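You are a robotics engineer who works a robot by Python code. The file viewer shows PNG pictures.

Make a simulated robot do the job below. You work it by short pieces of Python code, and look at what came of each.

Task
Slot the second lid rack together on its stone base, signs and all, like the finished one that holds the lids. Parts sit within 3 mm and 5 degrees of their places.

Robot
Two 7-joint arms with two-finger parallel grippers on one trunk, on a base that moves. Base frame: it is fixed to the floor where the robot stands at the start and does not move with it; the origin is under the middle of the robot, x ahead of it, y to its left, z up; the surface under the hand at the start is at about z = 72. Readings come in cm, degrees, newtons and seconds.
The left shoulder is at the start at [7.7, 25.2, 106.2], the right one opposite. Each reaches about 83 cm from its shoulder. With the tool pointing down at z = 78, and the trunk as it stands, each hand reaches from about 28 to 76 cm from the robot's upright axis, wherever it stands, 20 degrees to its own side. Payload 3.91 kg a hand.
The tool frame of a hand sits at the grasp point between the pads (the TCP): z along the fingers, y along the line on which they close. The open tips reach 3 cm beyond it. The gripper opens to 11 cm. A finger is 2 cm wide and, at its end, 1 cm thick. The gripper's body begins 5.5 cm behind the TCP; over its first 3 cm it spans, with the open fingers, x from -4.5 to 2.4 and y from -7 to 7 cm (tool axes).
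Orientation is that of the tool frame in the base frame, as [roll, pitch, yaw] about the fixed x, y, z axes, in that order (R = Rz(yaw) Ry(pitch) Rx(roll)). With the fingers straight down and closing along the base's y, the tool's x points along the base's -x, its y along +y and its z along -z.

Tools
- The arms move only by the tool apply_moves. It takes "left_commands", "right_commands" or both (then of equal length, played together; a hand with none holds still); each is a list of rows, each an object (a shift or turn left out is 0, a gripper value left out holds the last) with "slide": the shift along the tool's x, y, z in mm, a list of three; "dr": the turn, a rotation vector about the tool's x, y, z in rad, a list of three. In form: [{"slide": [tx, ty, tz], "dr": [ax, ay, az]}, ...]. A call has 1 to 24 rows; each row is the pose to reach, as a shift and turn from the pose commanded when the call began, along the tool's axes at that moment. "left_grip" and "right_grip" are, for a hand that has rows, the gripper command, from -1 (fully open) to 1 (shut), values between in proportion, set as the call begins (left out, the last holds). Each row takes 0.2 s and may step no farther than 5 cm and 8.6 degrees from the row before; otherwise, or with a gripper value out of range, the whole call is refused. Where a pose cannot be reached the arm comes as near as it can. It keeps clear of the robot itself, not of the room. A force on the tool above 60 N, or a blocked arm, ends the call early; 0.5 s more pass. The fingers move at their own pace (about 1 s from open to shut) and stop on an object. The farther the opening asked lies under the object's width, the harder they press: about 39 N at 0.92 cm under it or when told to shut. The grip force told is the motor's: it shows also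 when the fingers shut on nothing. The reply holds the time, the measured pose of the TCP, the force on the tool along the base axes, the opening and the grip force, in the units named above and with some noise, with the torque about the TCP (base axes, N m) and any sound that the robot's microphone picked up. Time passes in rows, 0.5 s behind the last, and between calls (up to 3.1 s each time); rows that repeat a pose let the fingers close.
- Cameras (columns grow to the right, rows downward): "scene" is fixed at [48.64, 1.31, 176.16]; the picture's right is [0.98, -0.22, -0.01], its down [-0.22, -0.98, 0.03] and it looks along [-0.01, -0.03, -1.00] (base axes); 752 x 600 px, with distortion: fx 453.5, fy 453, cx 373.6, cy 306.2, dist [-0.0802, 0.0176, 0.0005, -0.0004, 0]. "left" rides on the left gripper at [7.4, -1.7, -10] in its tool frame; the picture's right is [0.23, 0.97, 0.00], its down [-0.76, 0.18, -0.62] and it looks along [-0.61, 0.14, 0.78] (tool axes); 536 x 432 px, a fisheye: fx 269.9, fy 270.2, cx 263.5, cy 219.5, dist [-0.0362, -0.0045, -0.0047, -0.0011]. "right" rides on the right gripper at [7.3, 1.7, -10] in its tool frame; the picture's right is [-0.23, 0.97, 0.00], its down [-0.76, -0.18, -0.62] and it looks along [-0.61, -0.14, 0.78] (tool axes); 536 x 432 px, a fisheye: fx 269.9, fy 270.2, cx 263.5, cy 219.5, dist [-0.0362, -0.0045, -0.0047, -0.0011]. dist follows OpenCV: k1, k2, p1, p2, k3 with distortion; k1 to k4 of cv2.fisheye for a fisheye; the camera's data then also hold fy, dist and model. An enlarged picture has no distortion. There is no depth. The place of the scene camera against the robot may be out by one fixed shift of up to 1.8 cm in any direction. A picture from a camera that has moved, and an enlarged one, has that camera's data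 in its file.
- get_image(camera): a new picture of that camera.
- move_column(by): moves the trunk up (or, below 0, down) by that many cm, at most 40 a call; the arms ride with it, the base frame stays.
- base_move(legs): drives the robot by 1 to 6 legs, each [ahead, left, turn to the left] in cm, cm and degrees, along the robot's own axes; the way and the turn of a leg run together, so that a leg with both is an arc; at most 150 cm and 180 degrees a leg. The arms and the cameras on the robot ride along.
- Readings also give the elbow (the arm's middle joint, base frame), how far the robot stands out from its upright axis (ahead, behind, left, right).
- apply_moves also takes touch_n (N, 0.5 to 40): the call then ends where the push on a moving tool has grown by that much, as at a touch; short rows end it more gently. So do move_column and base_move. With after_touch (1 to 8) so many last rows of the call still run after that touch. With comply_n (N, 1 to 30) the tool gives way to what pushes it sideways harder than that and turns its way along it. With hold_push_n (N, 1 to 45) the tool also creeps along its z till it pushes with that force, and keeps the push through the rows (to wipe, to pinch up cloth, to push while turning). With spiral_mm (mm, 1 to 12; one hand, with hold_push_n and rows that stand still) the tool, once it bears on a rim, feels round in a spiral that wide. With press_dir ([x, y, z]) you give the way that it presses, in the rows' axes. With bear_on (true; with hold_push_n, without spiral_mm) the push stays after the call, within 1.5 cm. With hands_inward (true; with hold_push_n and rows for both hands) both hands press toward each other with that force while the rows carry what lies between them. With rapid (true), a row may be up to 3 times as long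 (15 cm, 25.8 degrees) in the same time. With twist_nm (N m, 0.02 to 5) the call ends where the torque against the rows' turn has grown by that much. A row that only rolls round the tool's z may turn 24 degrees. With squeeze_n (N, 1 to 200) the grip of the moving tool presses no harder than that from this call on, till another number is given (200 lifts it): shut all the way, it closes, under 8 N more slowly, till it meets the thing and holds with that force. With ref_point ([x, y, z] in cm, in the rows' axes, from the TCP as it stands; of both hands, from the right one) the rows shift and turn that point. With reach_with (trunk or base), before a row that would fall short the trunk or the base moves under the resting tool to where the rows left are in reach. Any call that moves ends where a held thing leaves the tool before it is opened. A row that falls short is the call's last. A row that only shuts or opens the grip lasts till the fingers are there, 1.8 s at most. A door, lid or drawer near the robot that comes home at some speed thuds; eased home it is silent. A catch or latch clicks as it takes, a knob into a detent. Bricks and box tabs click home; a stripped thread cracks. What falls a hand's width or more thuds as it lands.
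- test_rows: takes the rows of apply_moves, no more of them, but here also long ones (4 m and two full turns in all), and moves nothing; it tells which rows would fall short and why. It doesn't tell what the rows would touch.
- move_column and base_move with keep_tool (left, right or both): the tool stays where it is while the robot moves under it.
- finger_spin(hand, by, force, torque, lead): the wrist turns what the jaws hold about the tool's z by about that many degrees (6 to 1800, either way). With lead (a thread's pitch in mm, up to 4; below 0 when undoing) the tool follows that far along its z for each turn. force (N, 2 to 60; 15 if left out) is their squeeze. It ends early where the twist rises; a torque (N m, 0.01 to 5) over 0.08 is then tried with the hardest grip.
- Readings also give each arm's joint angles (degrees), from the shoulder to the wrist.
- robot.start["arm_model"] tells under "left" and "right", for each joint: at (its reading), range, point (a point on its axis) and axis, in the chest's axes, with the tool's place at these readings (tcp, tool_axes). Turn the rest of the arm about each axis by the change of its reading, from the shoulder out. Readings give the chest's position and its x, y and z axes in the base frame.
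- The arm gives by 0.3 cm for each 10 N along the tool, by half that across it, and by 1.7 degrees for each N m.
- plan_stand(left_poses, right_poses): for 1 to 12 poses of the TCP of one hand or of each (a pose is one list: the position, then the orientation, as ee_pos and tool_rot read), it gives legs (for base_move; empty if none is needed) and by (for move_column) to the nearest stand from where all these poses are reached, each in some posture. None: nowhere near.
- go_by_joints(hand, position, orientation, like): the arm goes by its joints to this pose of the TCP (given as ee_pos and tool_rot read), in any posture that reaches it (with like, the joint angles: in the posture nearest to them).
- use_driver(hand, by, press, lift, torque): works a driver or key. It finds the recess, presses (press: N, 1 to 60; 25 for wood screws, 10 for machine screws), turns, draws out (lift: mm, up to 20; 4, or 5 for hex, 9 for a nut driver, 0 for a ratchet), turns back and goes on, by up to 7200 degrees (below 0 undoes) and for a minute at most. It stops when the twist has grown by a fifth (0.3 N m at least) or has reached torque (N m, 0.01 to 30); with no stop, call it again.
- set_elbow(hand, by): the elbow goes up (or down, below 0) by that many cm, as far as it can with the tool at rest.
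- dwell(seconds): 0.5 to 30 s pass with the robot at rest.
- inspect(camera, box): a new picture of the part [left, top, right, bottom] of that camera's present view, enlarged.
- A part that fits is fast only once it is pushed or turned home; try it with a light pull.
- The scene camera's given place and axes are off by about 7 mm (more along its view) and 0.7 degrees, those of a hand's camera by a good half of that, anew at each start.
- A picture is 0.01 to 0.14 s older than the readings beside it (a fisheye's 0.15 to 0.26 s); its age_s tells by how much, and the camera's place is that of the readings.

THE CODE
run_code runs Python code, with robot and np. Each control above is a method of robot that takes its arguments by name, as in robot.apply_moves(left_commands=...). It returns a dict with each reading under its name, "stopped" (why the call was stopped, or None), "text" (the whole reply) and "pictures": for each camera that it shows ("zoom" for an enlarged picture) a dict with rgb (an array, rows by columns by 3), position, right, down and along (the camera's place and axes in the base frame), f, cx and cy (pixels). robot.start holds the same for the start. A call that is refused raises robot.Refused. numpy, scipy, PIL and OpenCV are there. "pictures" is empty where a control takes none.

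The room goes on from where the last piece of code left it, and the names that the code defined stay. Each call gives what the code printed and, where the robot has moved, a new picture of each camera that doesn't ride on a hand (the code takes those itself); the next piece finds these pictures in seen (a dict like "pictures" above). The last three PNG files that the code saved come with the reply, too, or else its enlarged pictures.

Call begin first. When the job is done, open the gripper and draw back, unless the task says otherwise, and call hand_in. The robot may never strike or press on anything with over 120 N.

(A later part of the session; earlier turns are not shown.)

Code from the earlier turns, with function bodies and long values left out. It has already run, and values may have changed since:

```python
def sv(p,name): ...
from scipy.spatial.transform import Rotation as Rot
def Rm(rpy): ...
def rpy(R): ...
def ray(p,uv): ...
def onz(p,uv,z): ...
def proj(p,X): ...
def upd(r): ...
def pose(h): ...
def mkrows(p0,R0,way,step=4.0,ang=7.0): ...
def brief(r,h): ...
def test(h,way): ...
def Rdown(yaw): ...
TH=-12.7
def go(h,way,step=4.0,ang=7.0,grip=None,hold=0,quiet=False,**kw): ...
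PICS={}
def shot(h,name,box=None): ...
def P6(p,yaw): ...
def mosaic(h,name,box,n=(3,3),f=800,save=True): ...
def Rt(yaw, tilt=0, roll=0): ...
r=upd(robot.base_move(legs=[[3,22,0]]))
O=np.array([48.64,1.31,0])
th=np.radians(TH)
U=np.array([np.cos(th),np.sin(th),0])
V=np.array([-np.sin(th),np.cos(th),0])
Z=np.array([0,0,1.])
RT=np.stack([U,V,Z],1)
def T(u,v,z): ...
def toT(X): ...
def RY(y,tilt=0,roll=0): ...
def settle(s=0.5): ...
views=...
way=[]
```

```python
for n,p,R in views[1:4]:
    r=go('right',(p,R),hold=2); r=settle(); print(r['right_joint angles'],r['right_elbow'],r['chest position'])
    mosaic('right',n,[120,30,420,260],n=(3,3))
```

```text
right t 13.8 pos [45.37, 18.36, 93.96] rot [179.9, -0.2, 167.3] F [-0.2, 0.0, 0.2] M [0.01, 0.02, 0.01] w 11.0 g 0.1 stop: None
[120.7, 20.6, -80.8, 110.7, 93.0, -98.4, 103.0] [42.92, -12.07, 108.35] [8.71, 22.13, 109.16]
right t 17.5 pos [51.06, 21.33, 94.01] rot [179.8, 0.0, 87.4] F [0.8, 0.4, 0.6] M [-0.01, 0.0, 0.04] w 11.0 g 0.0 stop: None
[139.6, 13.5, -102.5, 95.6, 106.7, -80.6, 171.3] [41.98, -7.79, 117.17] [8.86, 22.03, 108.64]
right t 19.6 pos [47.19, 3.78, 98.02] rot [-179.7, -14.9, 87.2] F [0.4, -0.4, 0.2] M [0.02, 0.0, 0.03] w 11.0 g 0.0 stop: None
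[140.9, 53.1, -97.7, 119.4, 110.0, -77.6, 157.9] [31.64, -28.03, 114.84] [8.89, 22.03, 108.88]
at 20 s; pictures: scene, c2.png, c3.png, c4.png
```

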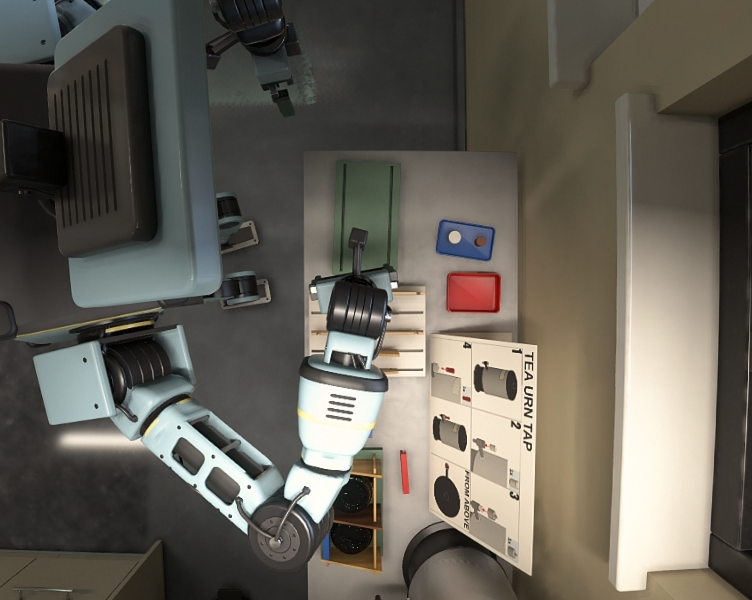

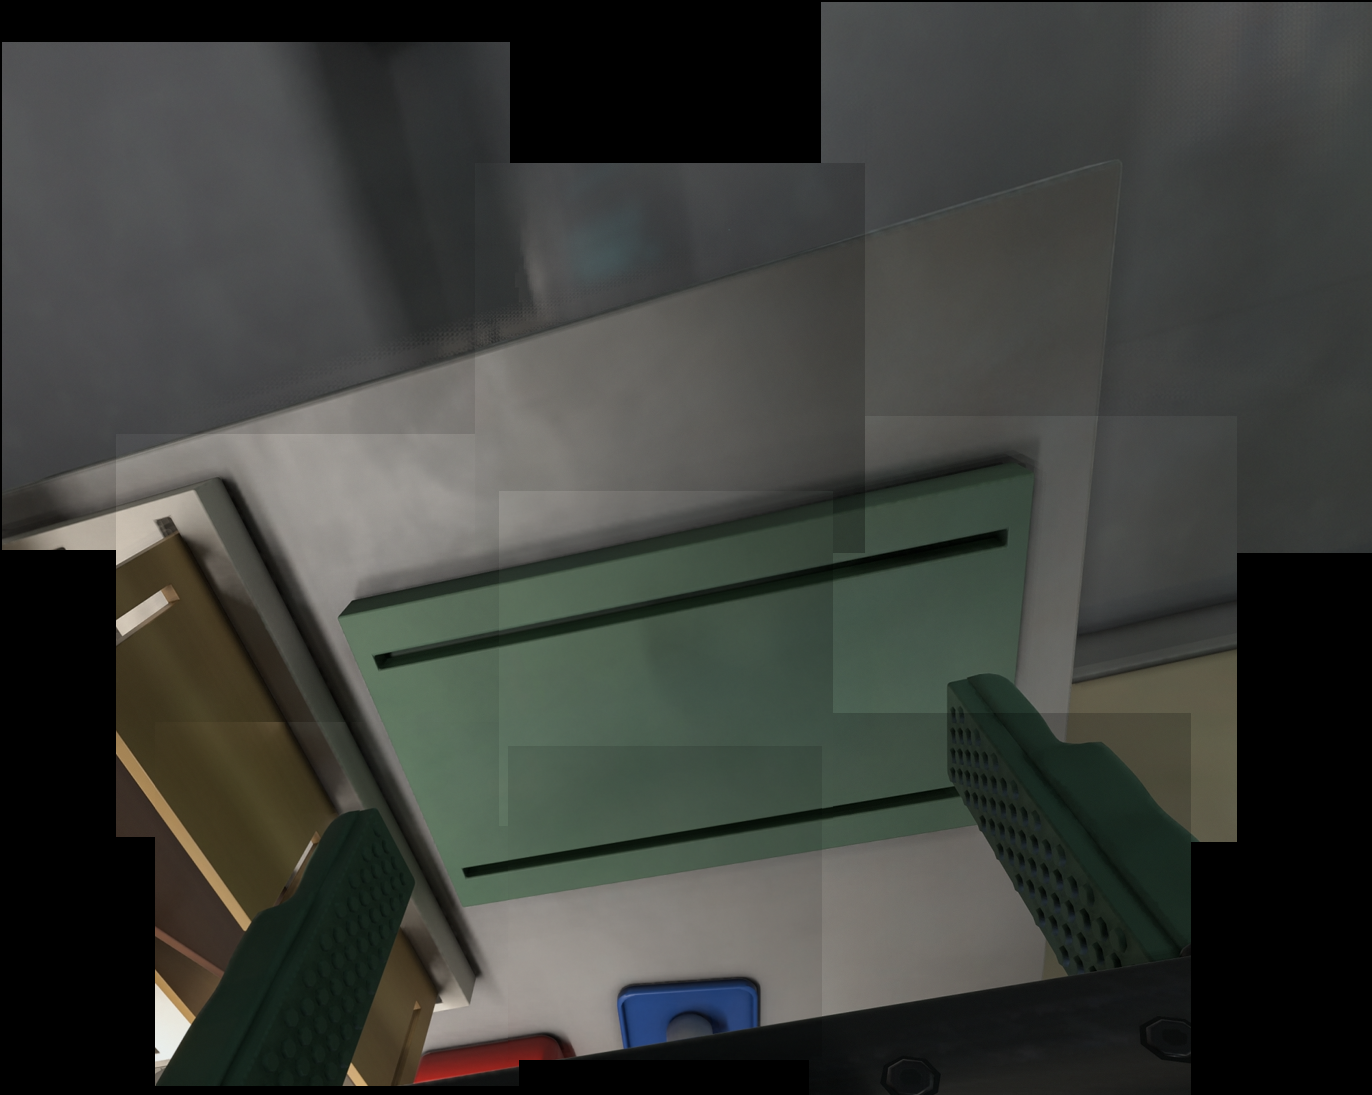

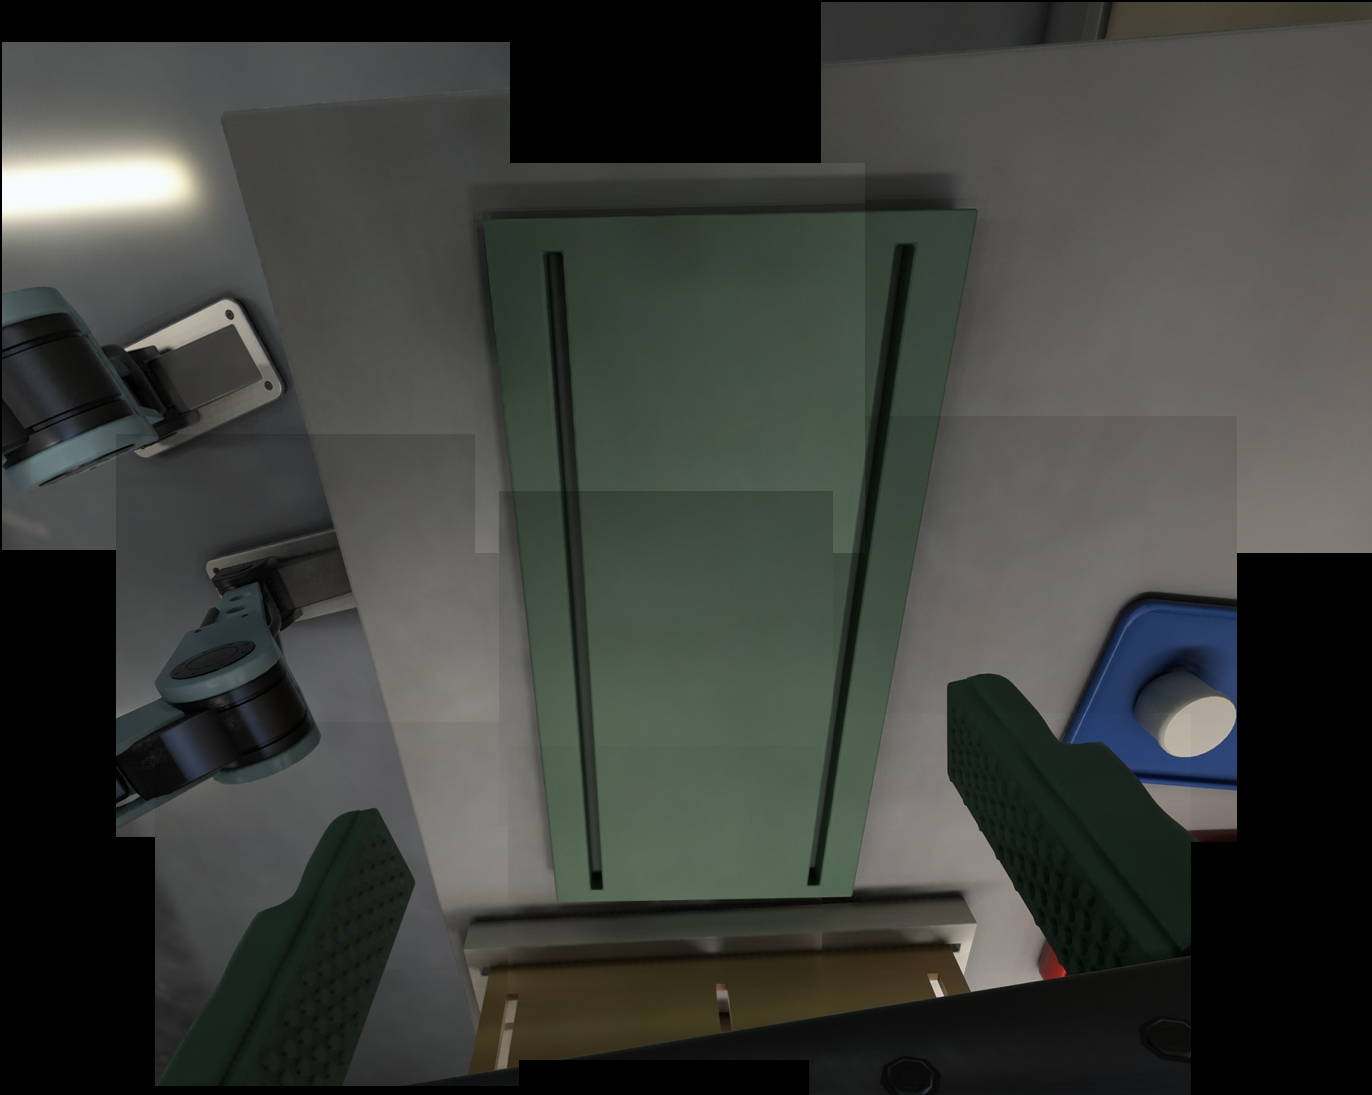

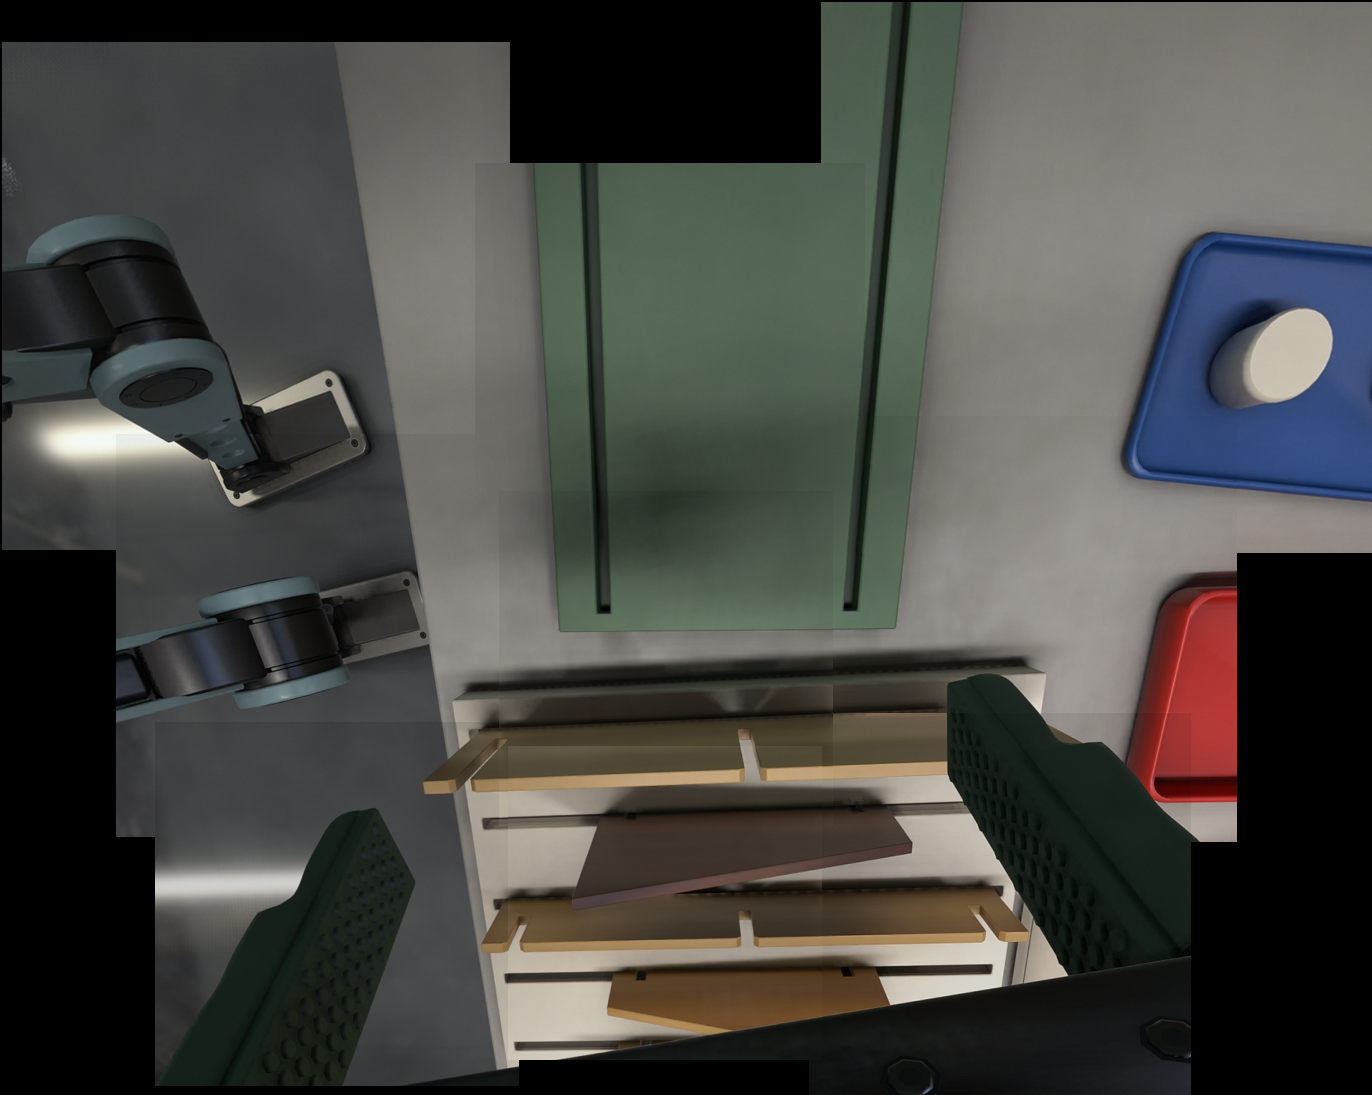

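```python
test('right',[(p,R) for n,p,R in views[4:7]])
for n,p,R in views[4:7]:
    r=go('right',(p,R),hold=2); r=settle(); print(r['right_joint angles'],r['right_elbow'],r['chest position'])
    mosaic('right',n,[120,30,420,260],n=(3,3))
```

```text
every row is in reach
right t 23.4 pos [45.06, 8.24, 99.04] rot [169.9, -20.0, -172.5] F [-0.8, -0.2, 0.1] M [0.02, 0.01, 0.0] w 11.0 g 0.1 stop: None
[129.4, 38.6, -86.2, 106.5, 121.4, -96.8, 65.9] [38.05, -21.47, 112.24] [8.76, 22.08, 109.39]
right t 26.6 pos [48.54, 9.5, 97.09] rot [179.9, 0.1, -102.4] F [-0.3, -0.5, -0.1] M [-0.04, 0.02, 0.0] w 11.0 g 0.0 stop: None
[127.2, 34.7, -82.3, 112.0, 98.7, -98.2, 0.8] [39.24, -19.94, 111.25] [8.75, 22.1, 108.88]
right t 28.9 pos [43.29, -11.94, 97.94] rot [-179.8, 9.8, -102.5] F [-1.0, -0.2, -0.1] M [0.0, 0.04, 0.02] w 11.0 g 0.1 stop: None
[124.2, 77.7, -75.9, 124.0, 104.8, -95.0, -29.0] [20.43, -34.91, 108.86] [8.76, 22.1, 108.87]
at 29 s; pictures: scene, c5.png, c6.png, c7.png
```

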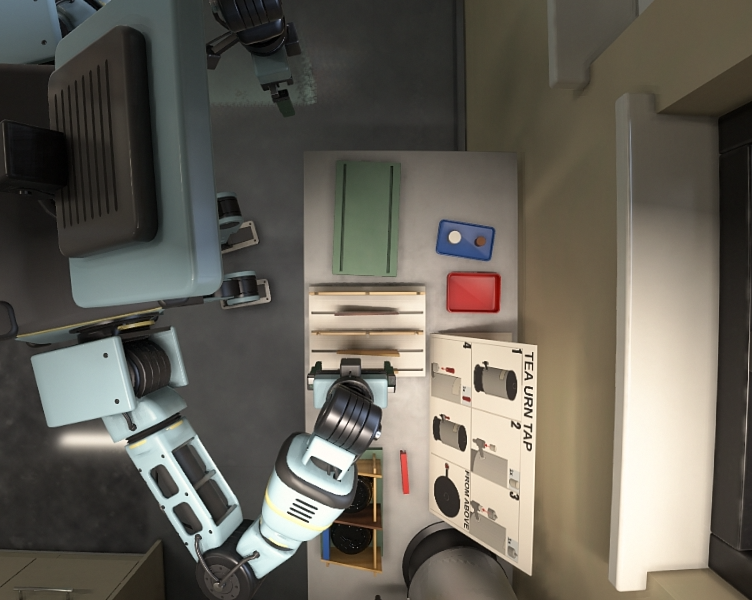

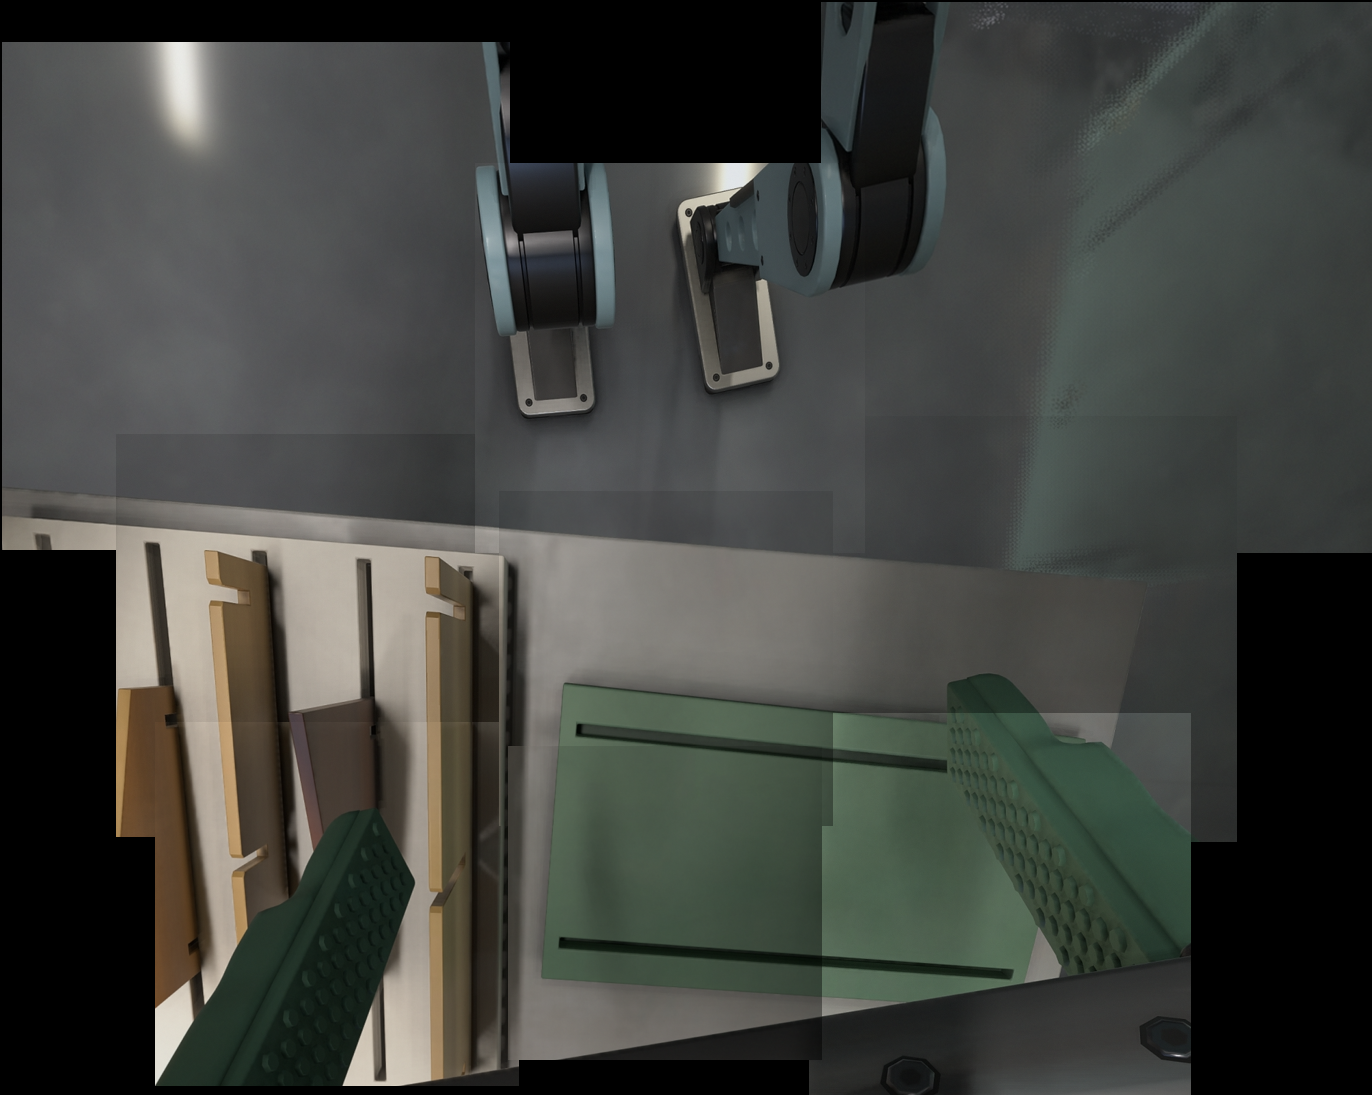

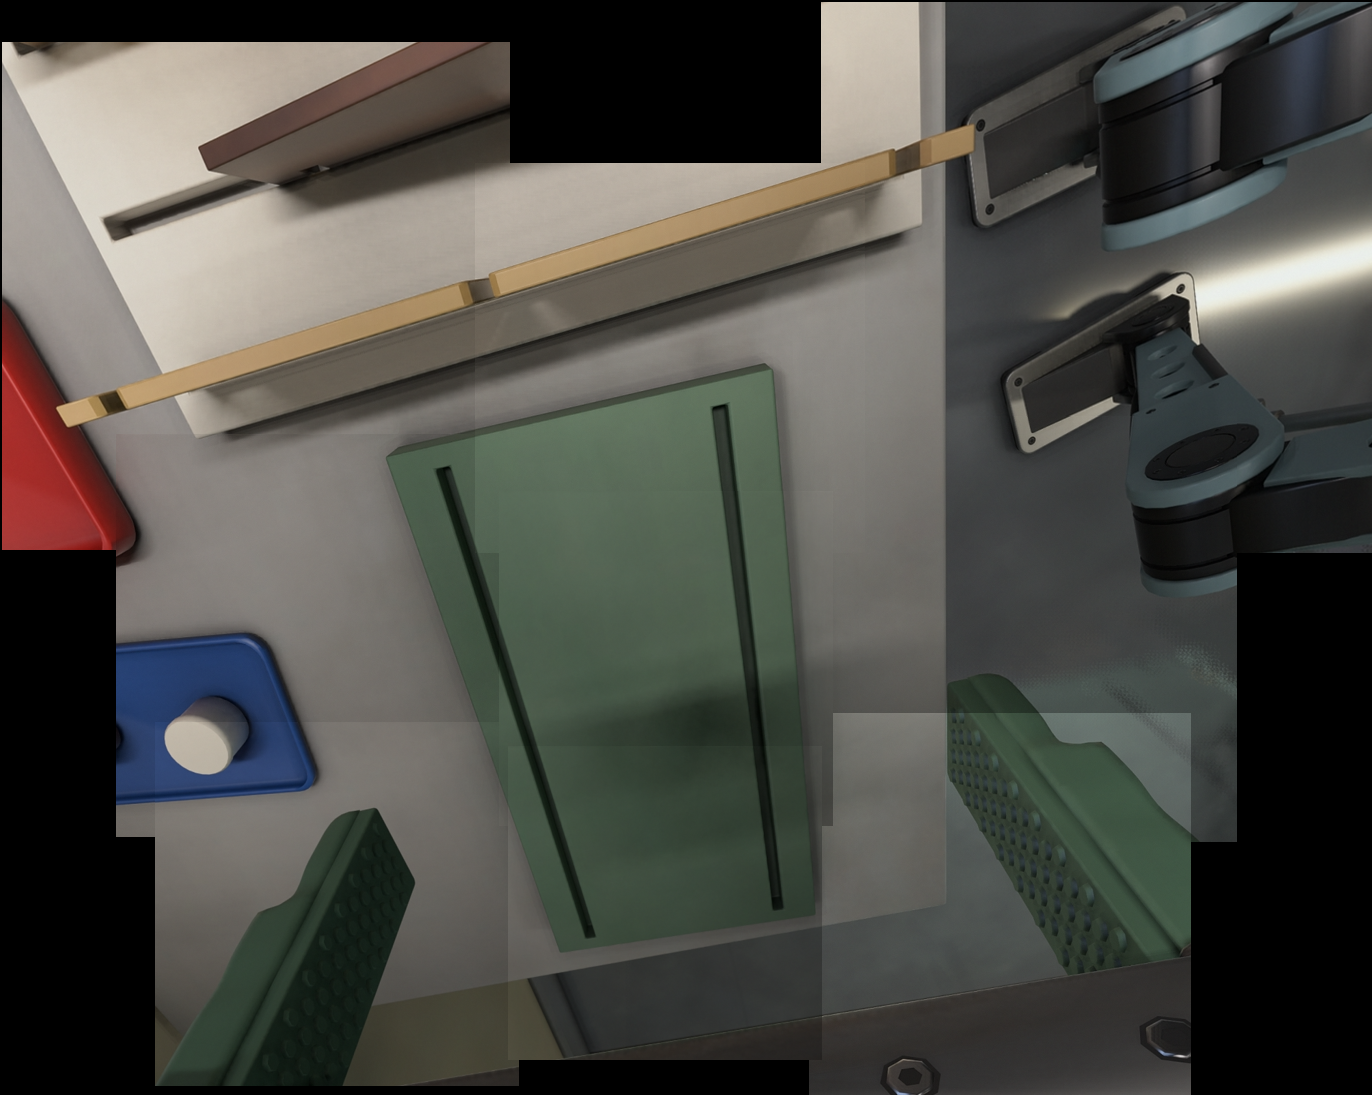

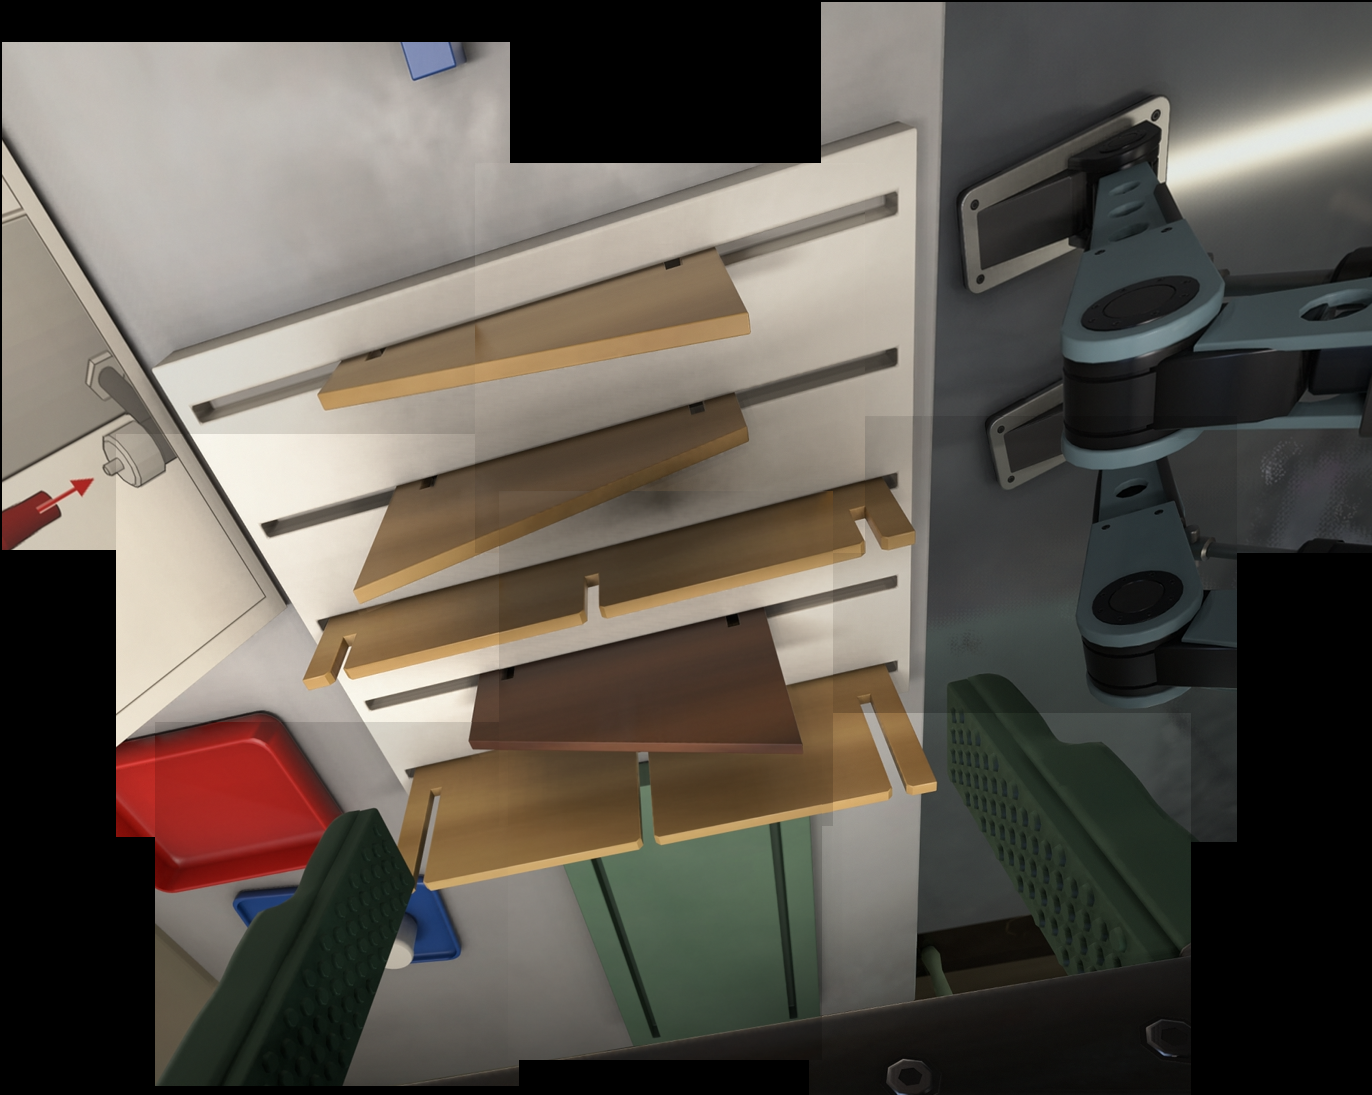

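```python
views[7]=('c8',T(0,14,96),RY(180)); views[8]=('c9',T(-1,-5,99),RY(170,-5,-10))
test('right',[(T(-2,0,99),RY(135))]+[(p,R) for n,p,R in views[7:9]])
for n,p,R in views[7:9]:
    r=go('right',[(T(-2,0,99),RY(135)),(p,R)] if n=='c8' else (p,R),hold=2); r=settle(); print(r['right_joint angles'],r['right_elbow'],r['chest position'])
    mosaic('right',n,[120,30,420,260],n=(3,3))
```

```text
every row is in reach
right t 32.8 pos [51.88, 15.03, 96.1] rot [-179.8, -0.2, -12.6] F [0.1, 0.5, 0.1] M [0.03, 0.01, 0.01] w 11.0 g 0.1 stop: None
[121.5, 23.6, -79.5, 100.1, 92.4, -100.3, -90.5] [42.05, -13.91, 109.31] [8.78, 22.07, 109.45]
right t 34.9 pos [46.5, -3.28, 98.94] rot [-170.0, -4.9, -23.0] F [-0.5, 0.6, 0.0] M [-0.03, 0.0, 0.0] w 11.0 g 0.1 stop: None
[118.5, 62.1, -69.4, 125.8, 95.7, -95.4, -93.4] [28.47, -31.47, 108.77] [8.57, 22.2, 109.45]
at 35 s; pictures: scene, c8.png, c9.png
```

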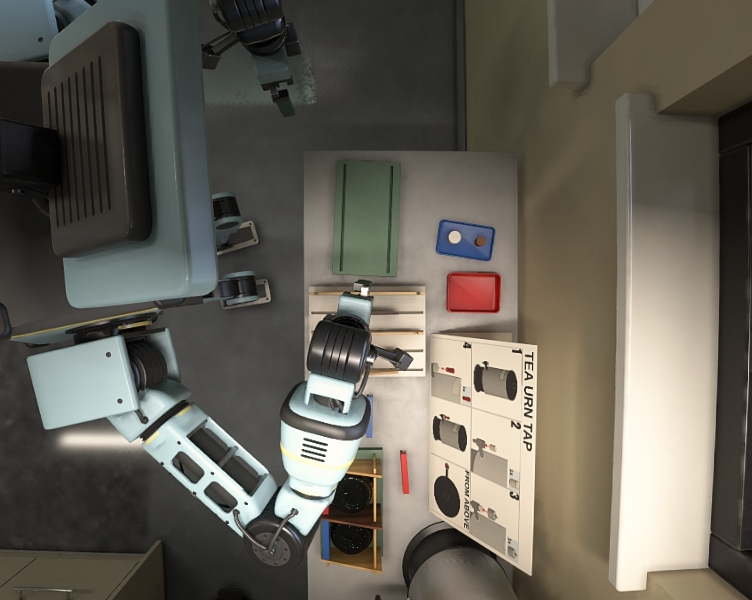

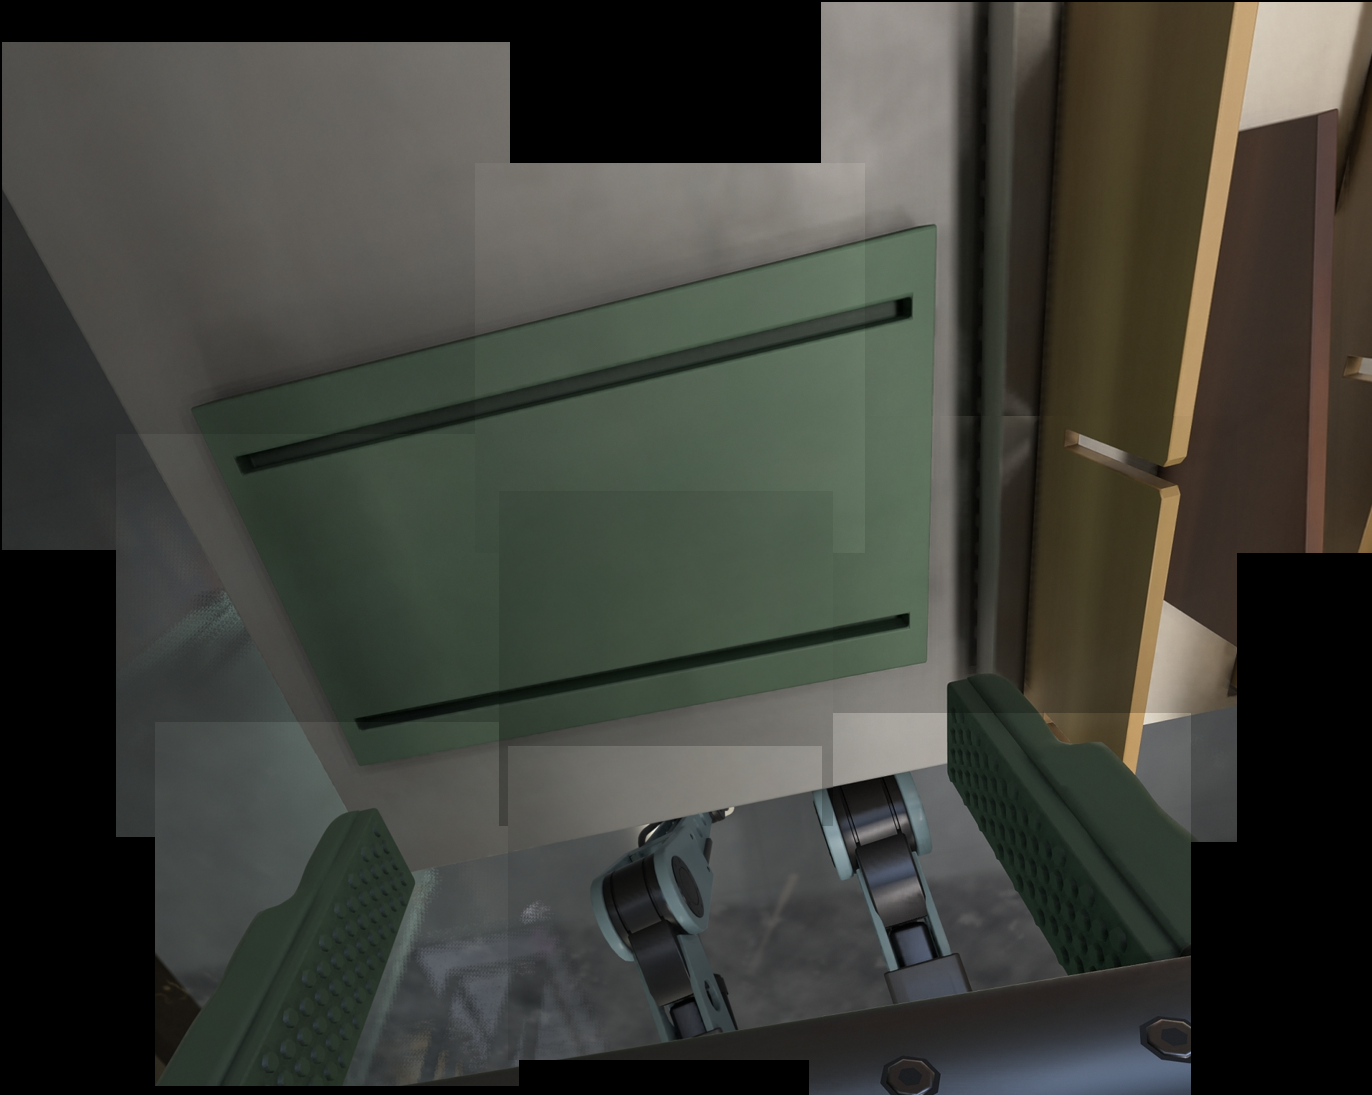

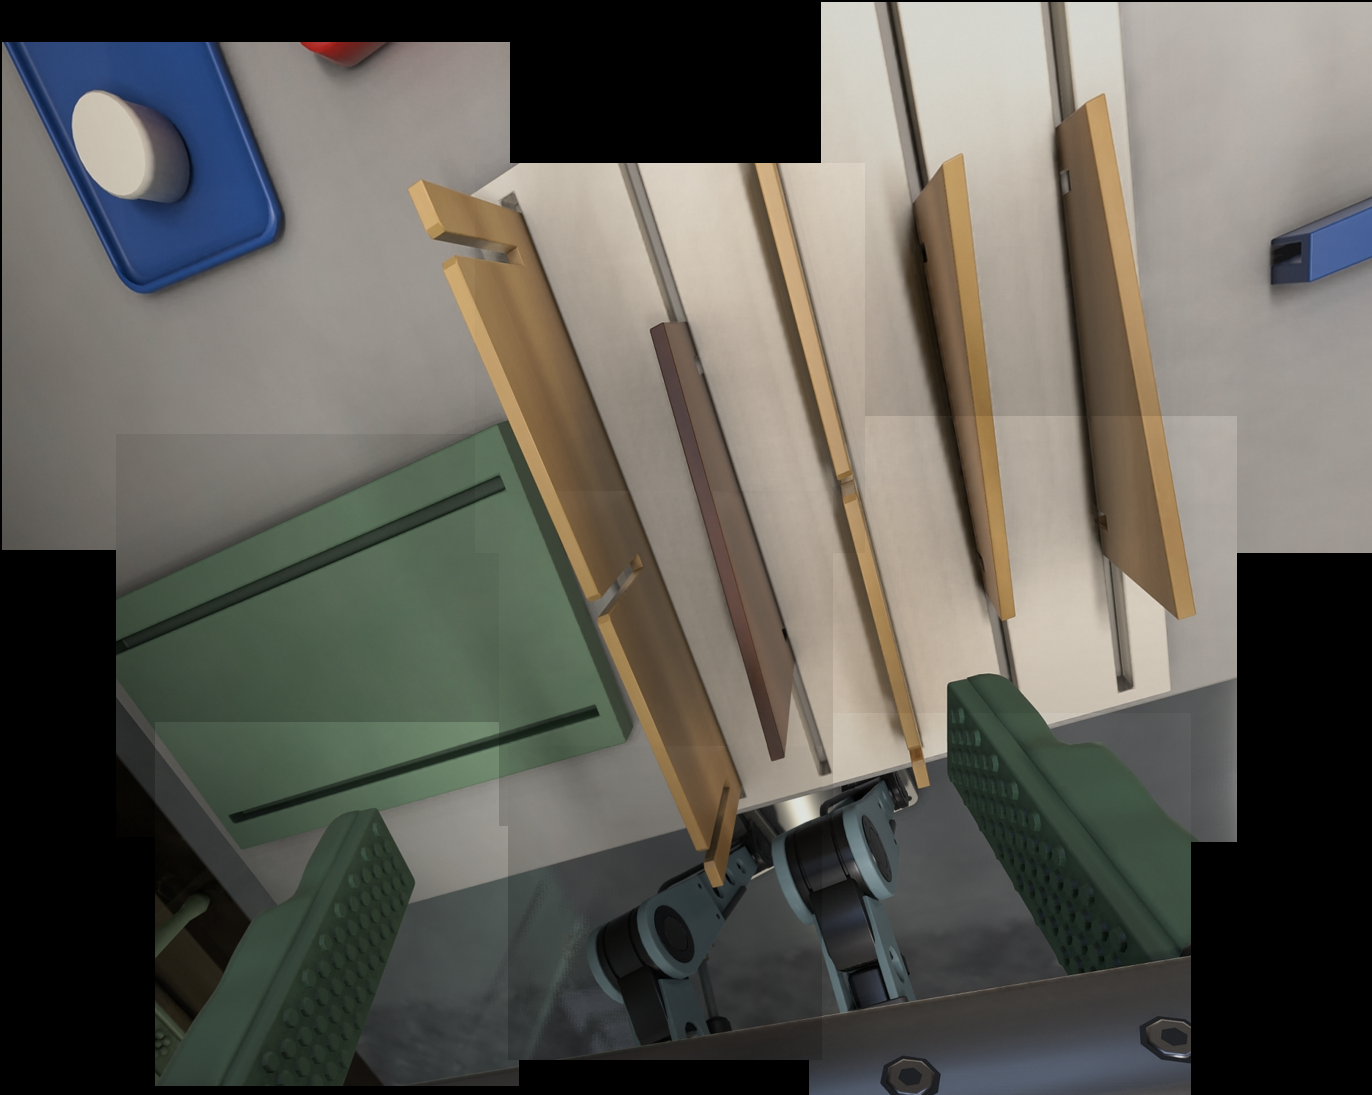

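```python
from scipy.optimize import least_squares
OBS={
'c1':dict(Bnr=(909,362),Bfr=(907,693),Gnr=(927,414),Gfr=(923,654),Snr=(323,373),Snl=(828,221),Sfr=(528,876),g1n=(365,379),g2n=(464,349),g4n=(675,286),g1f=(550,863),g2f=(620,848),g4f=(766,820)),
'c2':dict(Bnr=(339,617),Bnl=(1033,477),Bfr=(465,906),Gnr=(376,662),Gnl=(1007,537),Gfr=(464,873),Snl=(195,490),Sfl=(470,1003)),
'c3':dict(Bnl=(484,220),Bfl=(977,210),Bnr=(557,901),Bfr=(852,896),Gnl=(553,252),Gfl=(905,244),Gnr=(597,889),Gfr=(813,885),Snl=(464,951),Sfl=(976,923)),
'c4':dict(Bnr=(559,631),Bfr=(895,628),Gnr=(604,613),Gfr=(850,610),Snl=(454,701),Sfl=(1046,673),g4n=(483,824),g2n=(505,978),g2f=(991,969),g1n=(515,1046)),
'c5':dict(Bnr=(565,684),Bfr=(542,977),Gnr=(577,729),Gfr=(559,942),Gfl=(1012,974),Snl=(502,555),g4n=(364,560),g2n=(152,543),g4f=(380,1080)),
'c6':dict(Bfr=(387,458),Bnr=(772,371),Bfl=(561,951),Bnl=(815,914),Gfr=(443,467),Gnr=(720,405),Gfl=(590,937),Gnl=(778,909),Sfl=(198,437),Snl=(921,224),g4f=(107,229)),
'c7':dict(Sfr=(153,368),Snr=(916,129),g1f=(196,414),g1n=(897,202),g2f=(264,530),g2n=(897,356),g4f=(367,706),g4n=(897,581),Gfl=(657,1036),Gnl=(794,1018)),
'c8':dict(Bfl=(192,409),Bfr=(936,226),Bnl=(359,766),Bnr=(926,661),Gfl=(239,466),Gfr=(912,305),Gnl=(357,724),Gnr=(909,620)),
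'c9':dict(Bfr=(498,424),Bnr=(626,741),Bnl=(243,849),Gfr=(502,482),Gnr=(597,710),Gnl=(231,820),g4n=(825,774),g1n=(1126,690),Snr=(1170,690))}
def camR(p):
    M=np.stack([p['right'],p['down'],p['along']],1); u,s,vt=np.linalg.svd(M); return u@vt
for n in OBS:
    p=PICS[n]; t,R=p['tcp']; print(n,R.T@(p['position']-t),np.degrees(Rot.from_matrix(R.T@camR(p)).as_rotvec()))
def corr(p,he,dp=None):
    R=camR(p); c=np.array(p['position'])+R@he[:3]; R=R@Rot.from_rotvec(np.radians(he[3:6])).as_matrix()
    if dp is not None:
        c=c+dp[:3]; R=Rot.from_rotvec(np.radians(dp[3:6])).as_matrix()@R
    q={k:v for k,v in p.items()}; q.update(position=c,right=R[:,0],down=R[:,1],along=R[:,2]); 
    if len(he)>6: q['f']=p['f']*(1+he[6]); 
    return q
def tri(cams,uvs):
    A=np.zeros((3,3)); b=np.zeros(3)
    for p,uv in zip(cams,uvs):
        d=ray(p,uv)[0]; M=np.eye(3)-np.outer(d,d); A+=M; b+=M@p['position']
    return np.linalg.solve(A,b)
names=sorted({k for v in OBS.values() for k in v}); vn=list(OBS)
X0=np.array([tri([PICS[n] for n in vn if k in OBS[n]],[OBS[n][k] for n in vn if k in OBS[n]]) for k in names])
def res(x,sp=0.03,sr=0.06):
    he=x[:7]; dp=x[7:7+6*len(vn)].reshape(-1,6); X=x[7+6*len(vn):].reshape(-1,3); out=[]
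    for i,n in enumerate(vn):
        q=corr(PICS[n],he,dp[i]); ks=list(OBS[n])
        out.append((proj(q,X[[names.index(k) for k in ks]])-np.array([OBS[n][k] for k in ks])).ravel()/1.0)
    out+= [dp[:,:3].ravel()/sp,dp[:,3:].ravel()/sr,he[:3]/0.5,he[3:6]/0.6,he[6:]/0.005]
    return np.concatenate(out)
x0=np.concatenate([np.zeros(7+6*len(vn)),X0.ravel()]); nobs=2*sum(len(v) for v in OBS.values())
print('before',np.sqrt(np.mean(res(x0)[:nobs]**2)))
s=least_squares(res,x0,loss='soft_l1'); print('after',np.sqrt(np.mean(s.fun[:nobs]**2)),np.abs(s.fun[:nobs]).max())
np.set_printoptions(precision=3)
HE=s.x[:7]; print('HE',HE, np.sqrt(np.diag(np.linalg.inv(s.jac.T@s.jac)))[:7]); print(s.x[7:7+6*len(vn)].reshape(-1,6))
PT=dict(zip(names,s.x[7+6*len(vn):].reshape(-1,3)))
for k in names: print(k,toT(PT[k]))
```

```text
c1 [  7.25   1.82 -10.  ] [-27.44 -34.48  98.76]
c2 [ 7.38  1.78 -9.89] [-27.39 -34.44  98.72]
c3 [ 7.29  1.62 -9.99] [-27.4  -34.51  98.74]
c4 [  7.39   1.75 -10.04] [-27.4  -34.59  98.84]
c5 [  7.17   1.7  -10.11] [-27.23 -34.32  98.73]
c6 [ 7.24  1.86 -9.97] [-27.35 -34.76  98.68]
c7 [  7.17   1.55 -10.07] [-27.43 -34.52  98.79]
c8 [  7.42   1.76 -10.12] [-27.38 -34.54  98.74]
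c9 [ 7.36  1.87 -9.99] [-27.31 -34.64  98.75]
before 7.00847375566151
after 0.524781212224425 1.9669421743982411
HE [-0.34  -0.262 -0.723 -0.035  0.097  0.27  -0.   ] [0.06  0.098 0.154 0.08  0.1   0.113 0.003]
[[ 0.004  0.004 -0.001  0.009 -0.006  0.005]
 [ 0.013 -0.006  0.066 -0.036 -0.063  0.019]
 [ 0.017  0.009  0.003  0.028 -0.062 -0.007]
 [-0.001 -0.01   0.006 -0.038  0.01   0.017]
 [-0.003  0.003  0.001 -0.002  0.003 -0.014]
 [-0.016 -0.047  0.011 -0.069  0.032  0.004]
 [ 0.    -0.006 -0.016 -0.027  0.007  0.006]
 [-0.015  0.025 -0.107  0.031  0.017  0.006]
 [ 0.001  0.013 -0.004  0.021 -0.004 -0.037]]
Bfl [ 7.924 28.862 73.954]
Bfr [ 7.011  3.471 73.936]
Bnl [-6.371 29.38  74.03 ]
Bnr [-7.346  4.013 73.891]
Gfl [ 5.951 28.2   73.984]
Gfr [ 5.103  4.262 73.963]
Gnl [-4.479 28.579 74.018]
Gnr [-5.369  4.653 73.953]
Sfl [13.516  1.3   73.875]
Sfr [ 13.524 -19.067  74.04 ]
Snl [-12.499   1.184  73.93 ]
Snr [-12.448 -19.11   73.948]
g1f [ 12.95  -17.48   74.086]
g1n [-11.88  -17.526  73.995]
g2f [ 12.972 -13.186  73.978]
g2n [-11.894 -13.248  74.01 ]
g4f [12.96  -4.603 74.027]
g4n [-11.913  -4.682  74.027]
at 35 s; pictures: none, as the robot has not moved
```

```python
A=[];B=[]
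for i in range(8):
    r=settle(); A.append(list(r['right_ee_pos'])+list(r['right_tool_rot'])+list(r['chest position']))
    for j in range(2):
        p=robot.get_image(camera='right')['pictures']['right']; t,R=pose('right')
        B.append(list(p['position'])+list(p['along'])+list(R.T@(p['position']-t)))
print(np.array(A)); print(np.array(B))
```

```text
[[  46.47   -3.31   98.97 -170.     -4.9   -23.      8.56   22.19  109.45]
 [  46.47   -3.31   98.96 -170.     -4.9   -23.      8.56   22.19  109.45]
 [  46.47   -3.31   98.96 -170.     -4.9   -23.      8.56   22.19  109.45]
 [  46.47   -3.31   98.96 -170.     -4.9   -23.      8.56   22.19  109.45]
 [  46.47   -3.31   98.96 -170.     -4.9   -23.      8.56   22.19  109.45]
 [  46.47   -3.31   98.96 -170.     -4.9   -23.      8.56   22.19  109.45]
 [  46.47   -3.31   98.96 -170.     -4.9   -23.      8.56   22.19  109.45]
 [  46.47   -3.31   98.96 -170.     -4.9   -23.      8.56   22.19  109.45]]
[[ 51.08   -9.13  109.08   -0.39    0.465  -0.795   7.357   1.85   -9.989]
 [ 51.08   -9.13  109.08   -0.39    0.465  -0.795   7.357   1.85   -9.989]
 [ 51.08   -9.13  109.08   -0.39    0.465  -0.795   7.358   1.848  -9.999]
 [ 51.08   -9.13  109.08   -0.39    0.465  -0.795   7.358   1.848  -9.999]
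 [ 51.08   -9.13  109.07   -0.39    0.465  -0.795   7.357   1.85   -9.989]
 [ 51.08   -9.13  109.07   -0.39    0.465  -0.795   7.357   1.85   -9.989]
 [ 51.08   -9.13  109.08   -0.39    0.465  -0.795   7.358   1.848  -9.999]
 [ 51.08   -9.13  109.08   -0.39    0.465  -0.795   7.358   1.848  -9.999]
 [ 51.08   -9.13  109.08   -0.39    0.465  -0.795   7.358   1.848  -9.999]
 [ 51.08   -9.13  109.08   -0.39    0.465  -0.795   7.358   1.848  -9.999]
 [ 51.07   -9.13  109.08   -0.39    0.465  -0.795   7.349   1.852 -10.001]
 [ 51.07   -9.13  109.08   -0.39    0.465  -0.795   7.349   1.852 -10.001]
 [ 51.08   -9.13  109.08   -0.39    0.465  -0.795   7.358   1.848  -9.999]
 [ 51.08   -9.13  109.08   -0.39    0.465  -0.795   7.358   1.848  -9.999]
 [ 51.08   -9.13  109.08   -0.39    0.465  -0.795   7.358   1.848  -9.999]
 [ 51.08   -9.13  109.08   -0.39    0.465  -0.795   7.358   1.848  -9.999]]
at 39 s; pictures: scene
```

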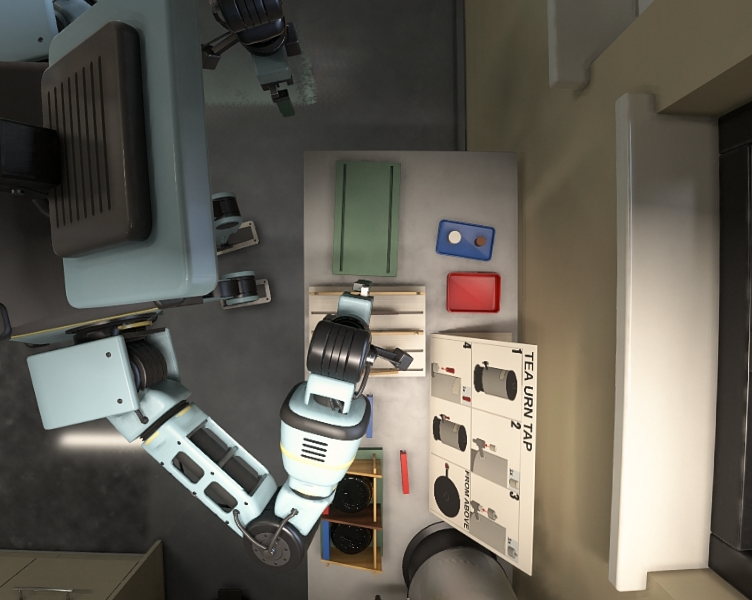

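```python
C0=np.array([7.3,1.73,-10.0]); RC0=Rot.from_rotvec(np.radians([-27.36,-34.53,98.75])).as_matrix()
def fromtcp(p,al=1.0):
    t,R=p['tcp']; q=dict(p); Rc=R@RC0; c=t+R@C0
    c=al*c+(1-al)*np.array(p['position'])
    Rc=camR(p)@Rot.from_rotvec(al*Rot.from_matrix(camR(p).T@Rc).as_rotvec()).as_matrix()
    q.update(position=c,right=Rc[:,0],down=Rc[:,1],along=Rc[:,2]); return q
def fit(al,sp=0.03,sr=0.06):
    P={n:fromtcp(PICS[n],al) for n in vn}
    def res(x):
        he=x[:7]; dp=x[7:7+6*len(vn)].reshape(-1,6); X=x[7+6*len(vn):].reshape(-1,3); out=[]
        for i,n in enumerate(vn):
            q=corr(P[n],he,dp[i]); ks=list(OBS[n])
            out.append((proj(q,X[[names.index(k) for k in ks]])-np.array([OBS[n][k] for k in ks])).ravel()/0.6)
        out+= [dp[:,:3].ravel()/sp,dp[:,3:].ravel()/sr,he[:3]/0.5,he[3:6]/0.6,he[6:]/0.001]
        return np.concatenate(out)
    s=least_squares(res,x0); return s
for al in [0,0.5,1,1.5]:
    s=fit(al); print(al,s.cost,s.x[:7]); 
    if al in(0,1): print(s.x[7:7+6*len(vn)].reshape(-1,6))
```

```text
0 79.00627674405253 [-0.344 -0.259 -0.745 -0.033  0.086  0.317 -0.   ]
[[ 0.005  0.    -0.003 -0.001 -0.     0.003]
 [ 0.013 -0.002  0.081 -0.05  -0.071  0.046]
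 [ 0.022  0.006  0.009  0.034 -0.082 -0.017]
 [-0.    -0.014  0.01  -0.043  0.015  0.031]
 [-0.     0.013  0.002 -0.003 -0.009 -0.028]
 [-0.017 -0.049  0.028 -0.072  0.024  0.01 ]
 [-0.    -0.005 -0.023 -0.024  0.01   0.005]
 [-0.02   0.038 -0.097  0.022 -0.004  0.002]
 [-0.003  0.014 -0.007  0.026 -0.002 -0.048]]
0.5 65.47211049728166 [-0.298 -0.232 -0.793 -0.019 -0.018  0.439 -0.   ]
1 68.51454014922608 [-0.251 -0.203 -0.844 -0.005 -0.123  0.561 -0.001]
[[ 0.     0.01   0.002  0.042  0.009  0.01 ]
 [-0.001  0.016  0.004  0.017  0.017  0.104]
 [-0.017 -0.017 -0.013 -0.01   0.004 -0.02 ]
 [-0.023 -0.006  0.033 -0.044  0.066 -0.049]
 [-0.     0.012 -0.     0.016  0.     0.011]
 [-0.007 -0.005  0.011  0.008  0.006  0.012]
 [ 0.031  0.015  0.002  0.042 -0.072 -0.033]
 [ 0.039  0.004 -0.025 -0.02  -0.088 -0.013]
 [-0.02  -0.028 -0.013 -0.038  0.032 -0.029]]
1.5 88.08178050790983 [-0.205 -0.174 -0.897  0.009 -0.227  0.682 -0.001]
at 39 s; pictures: none, as the robot has not moved
```

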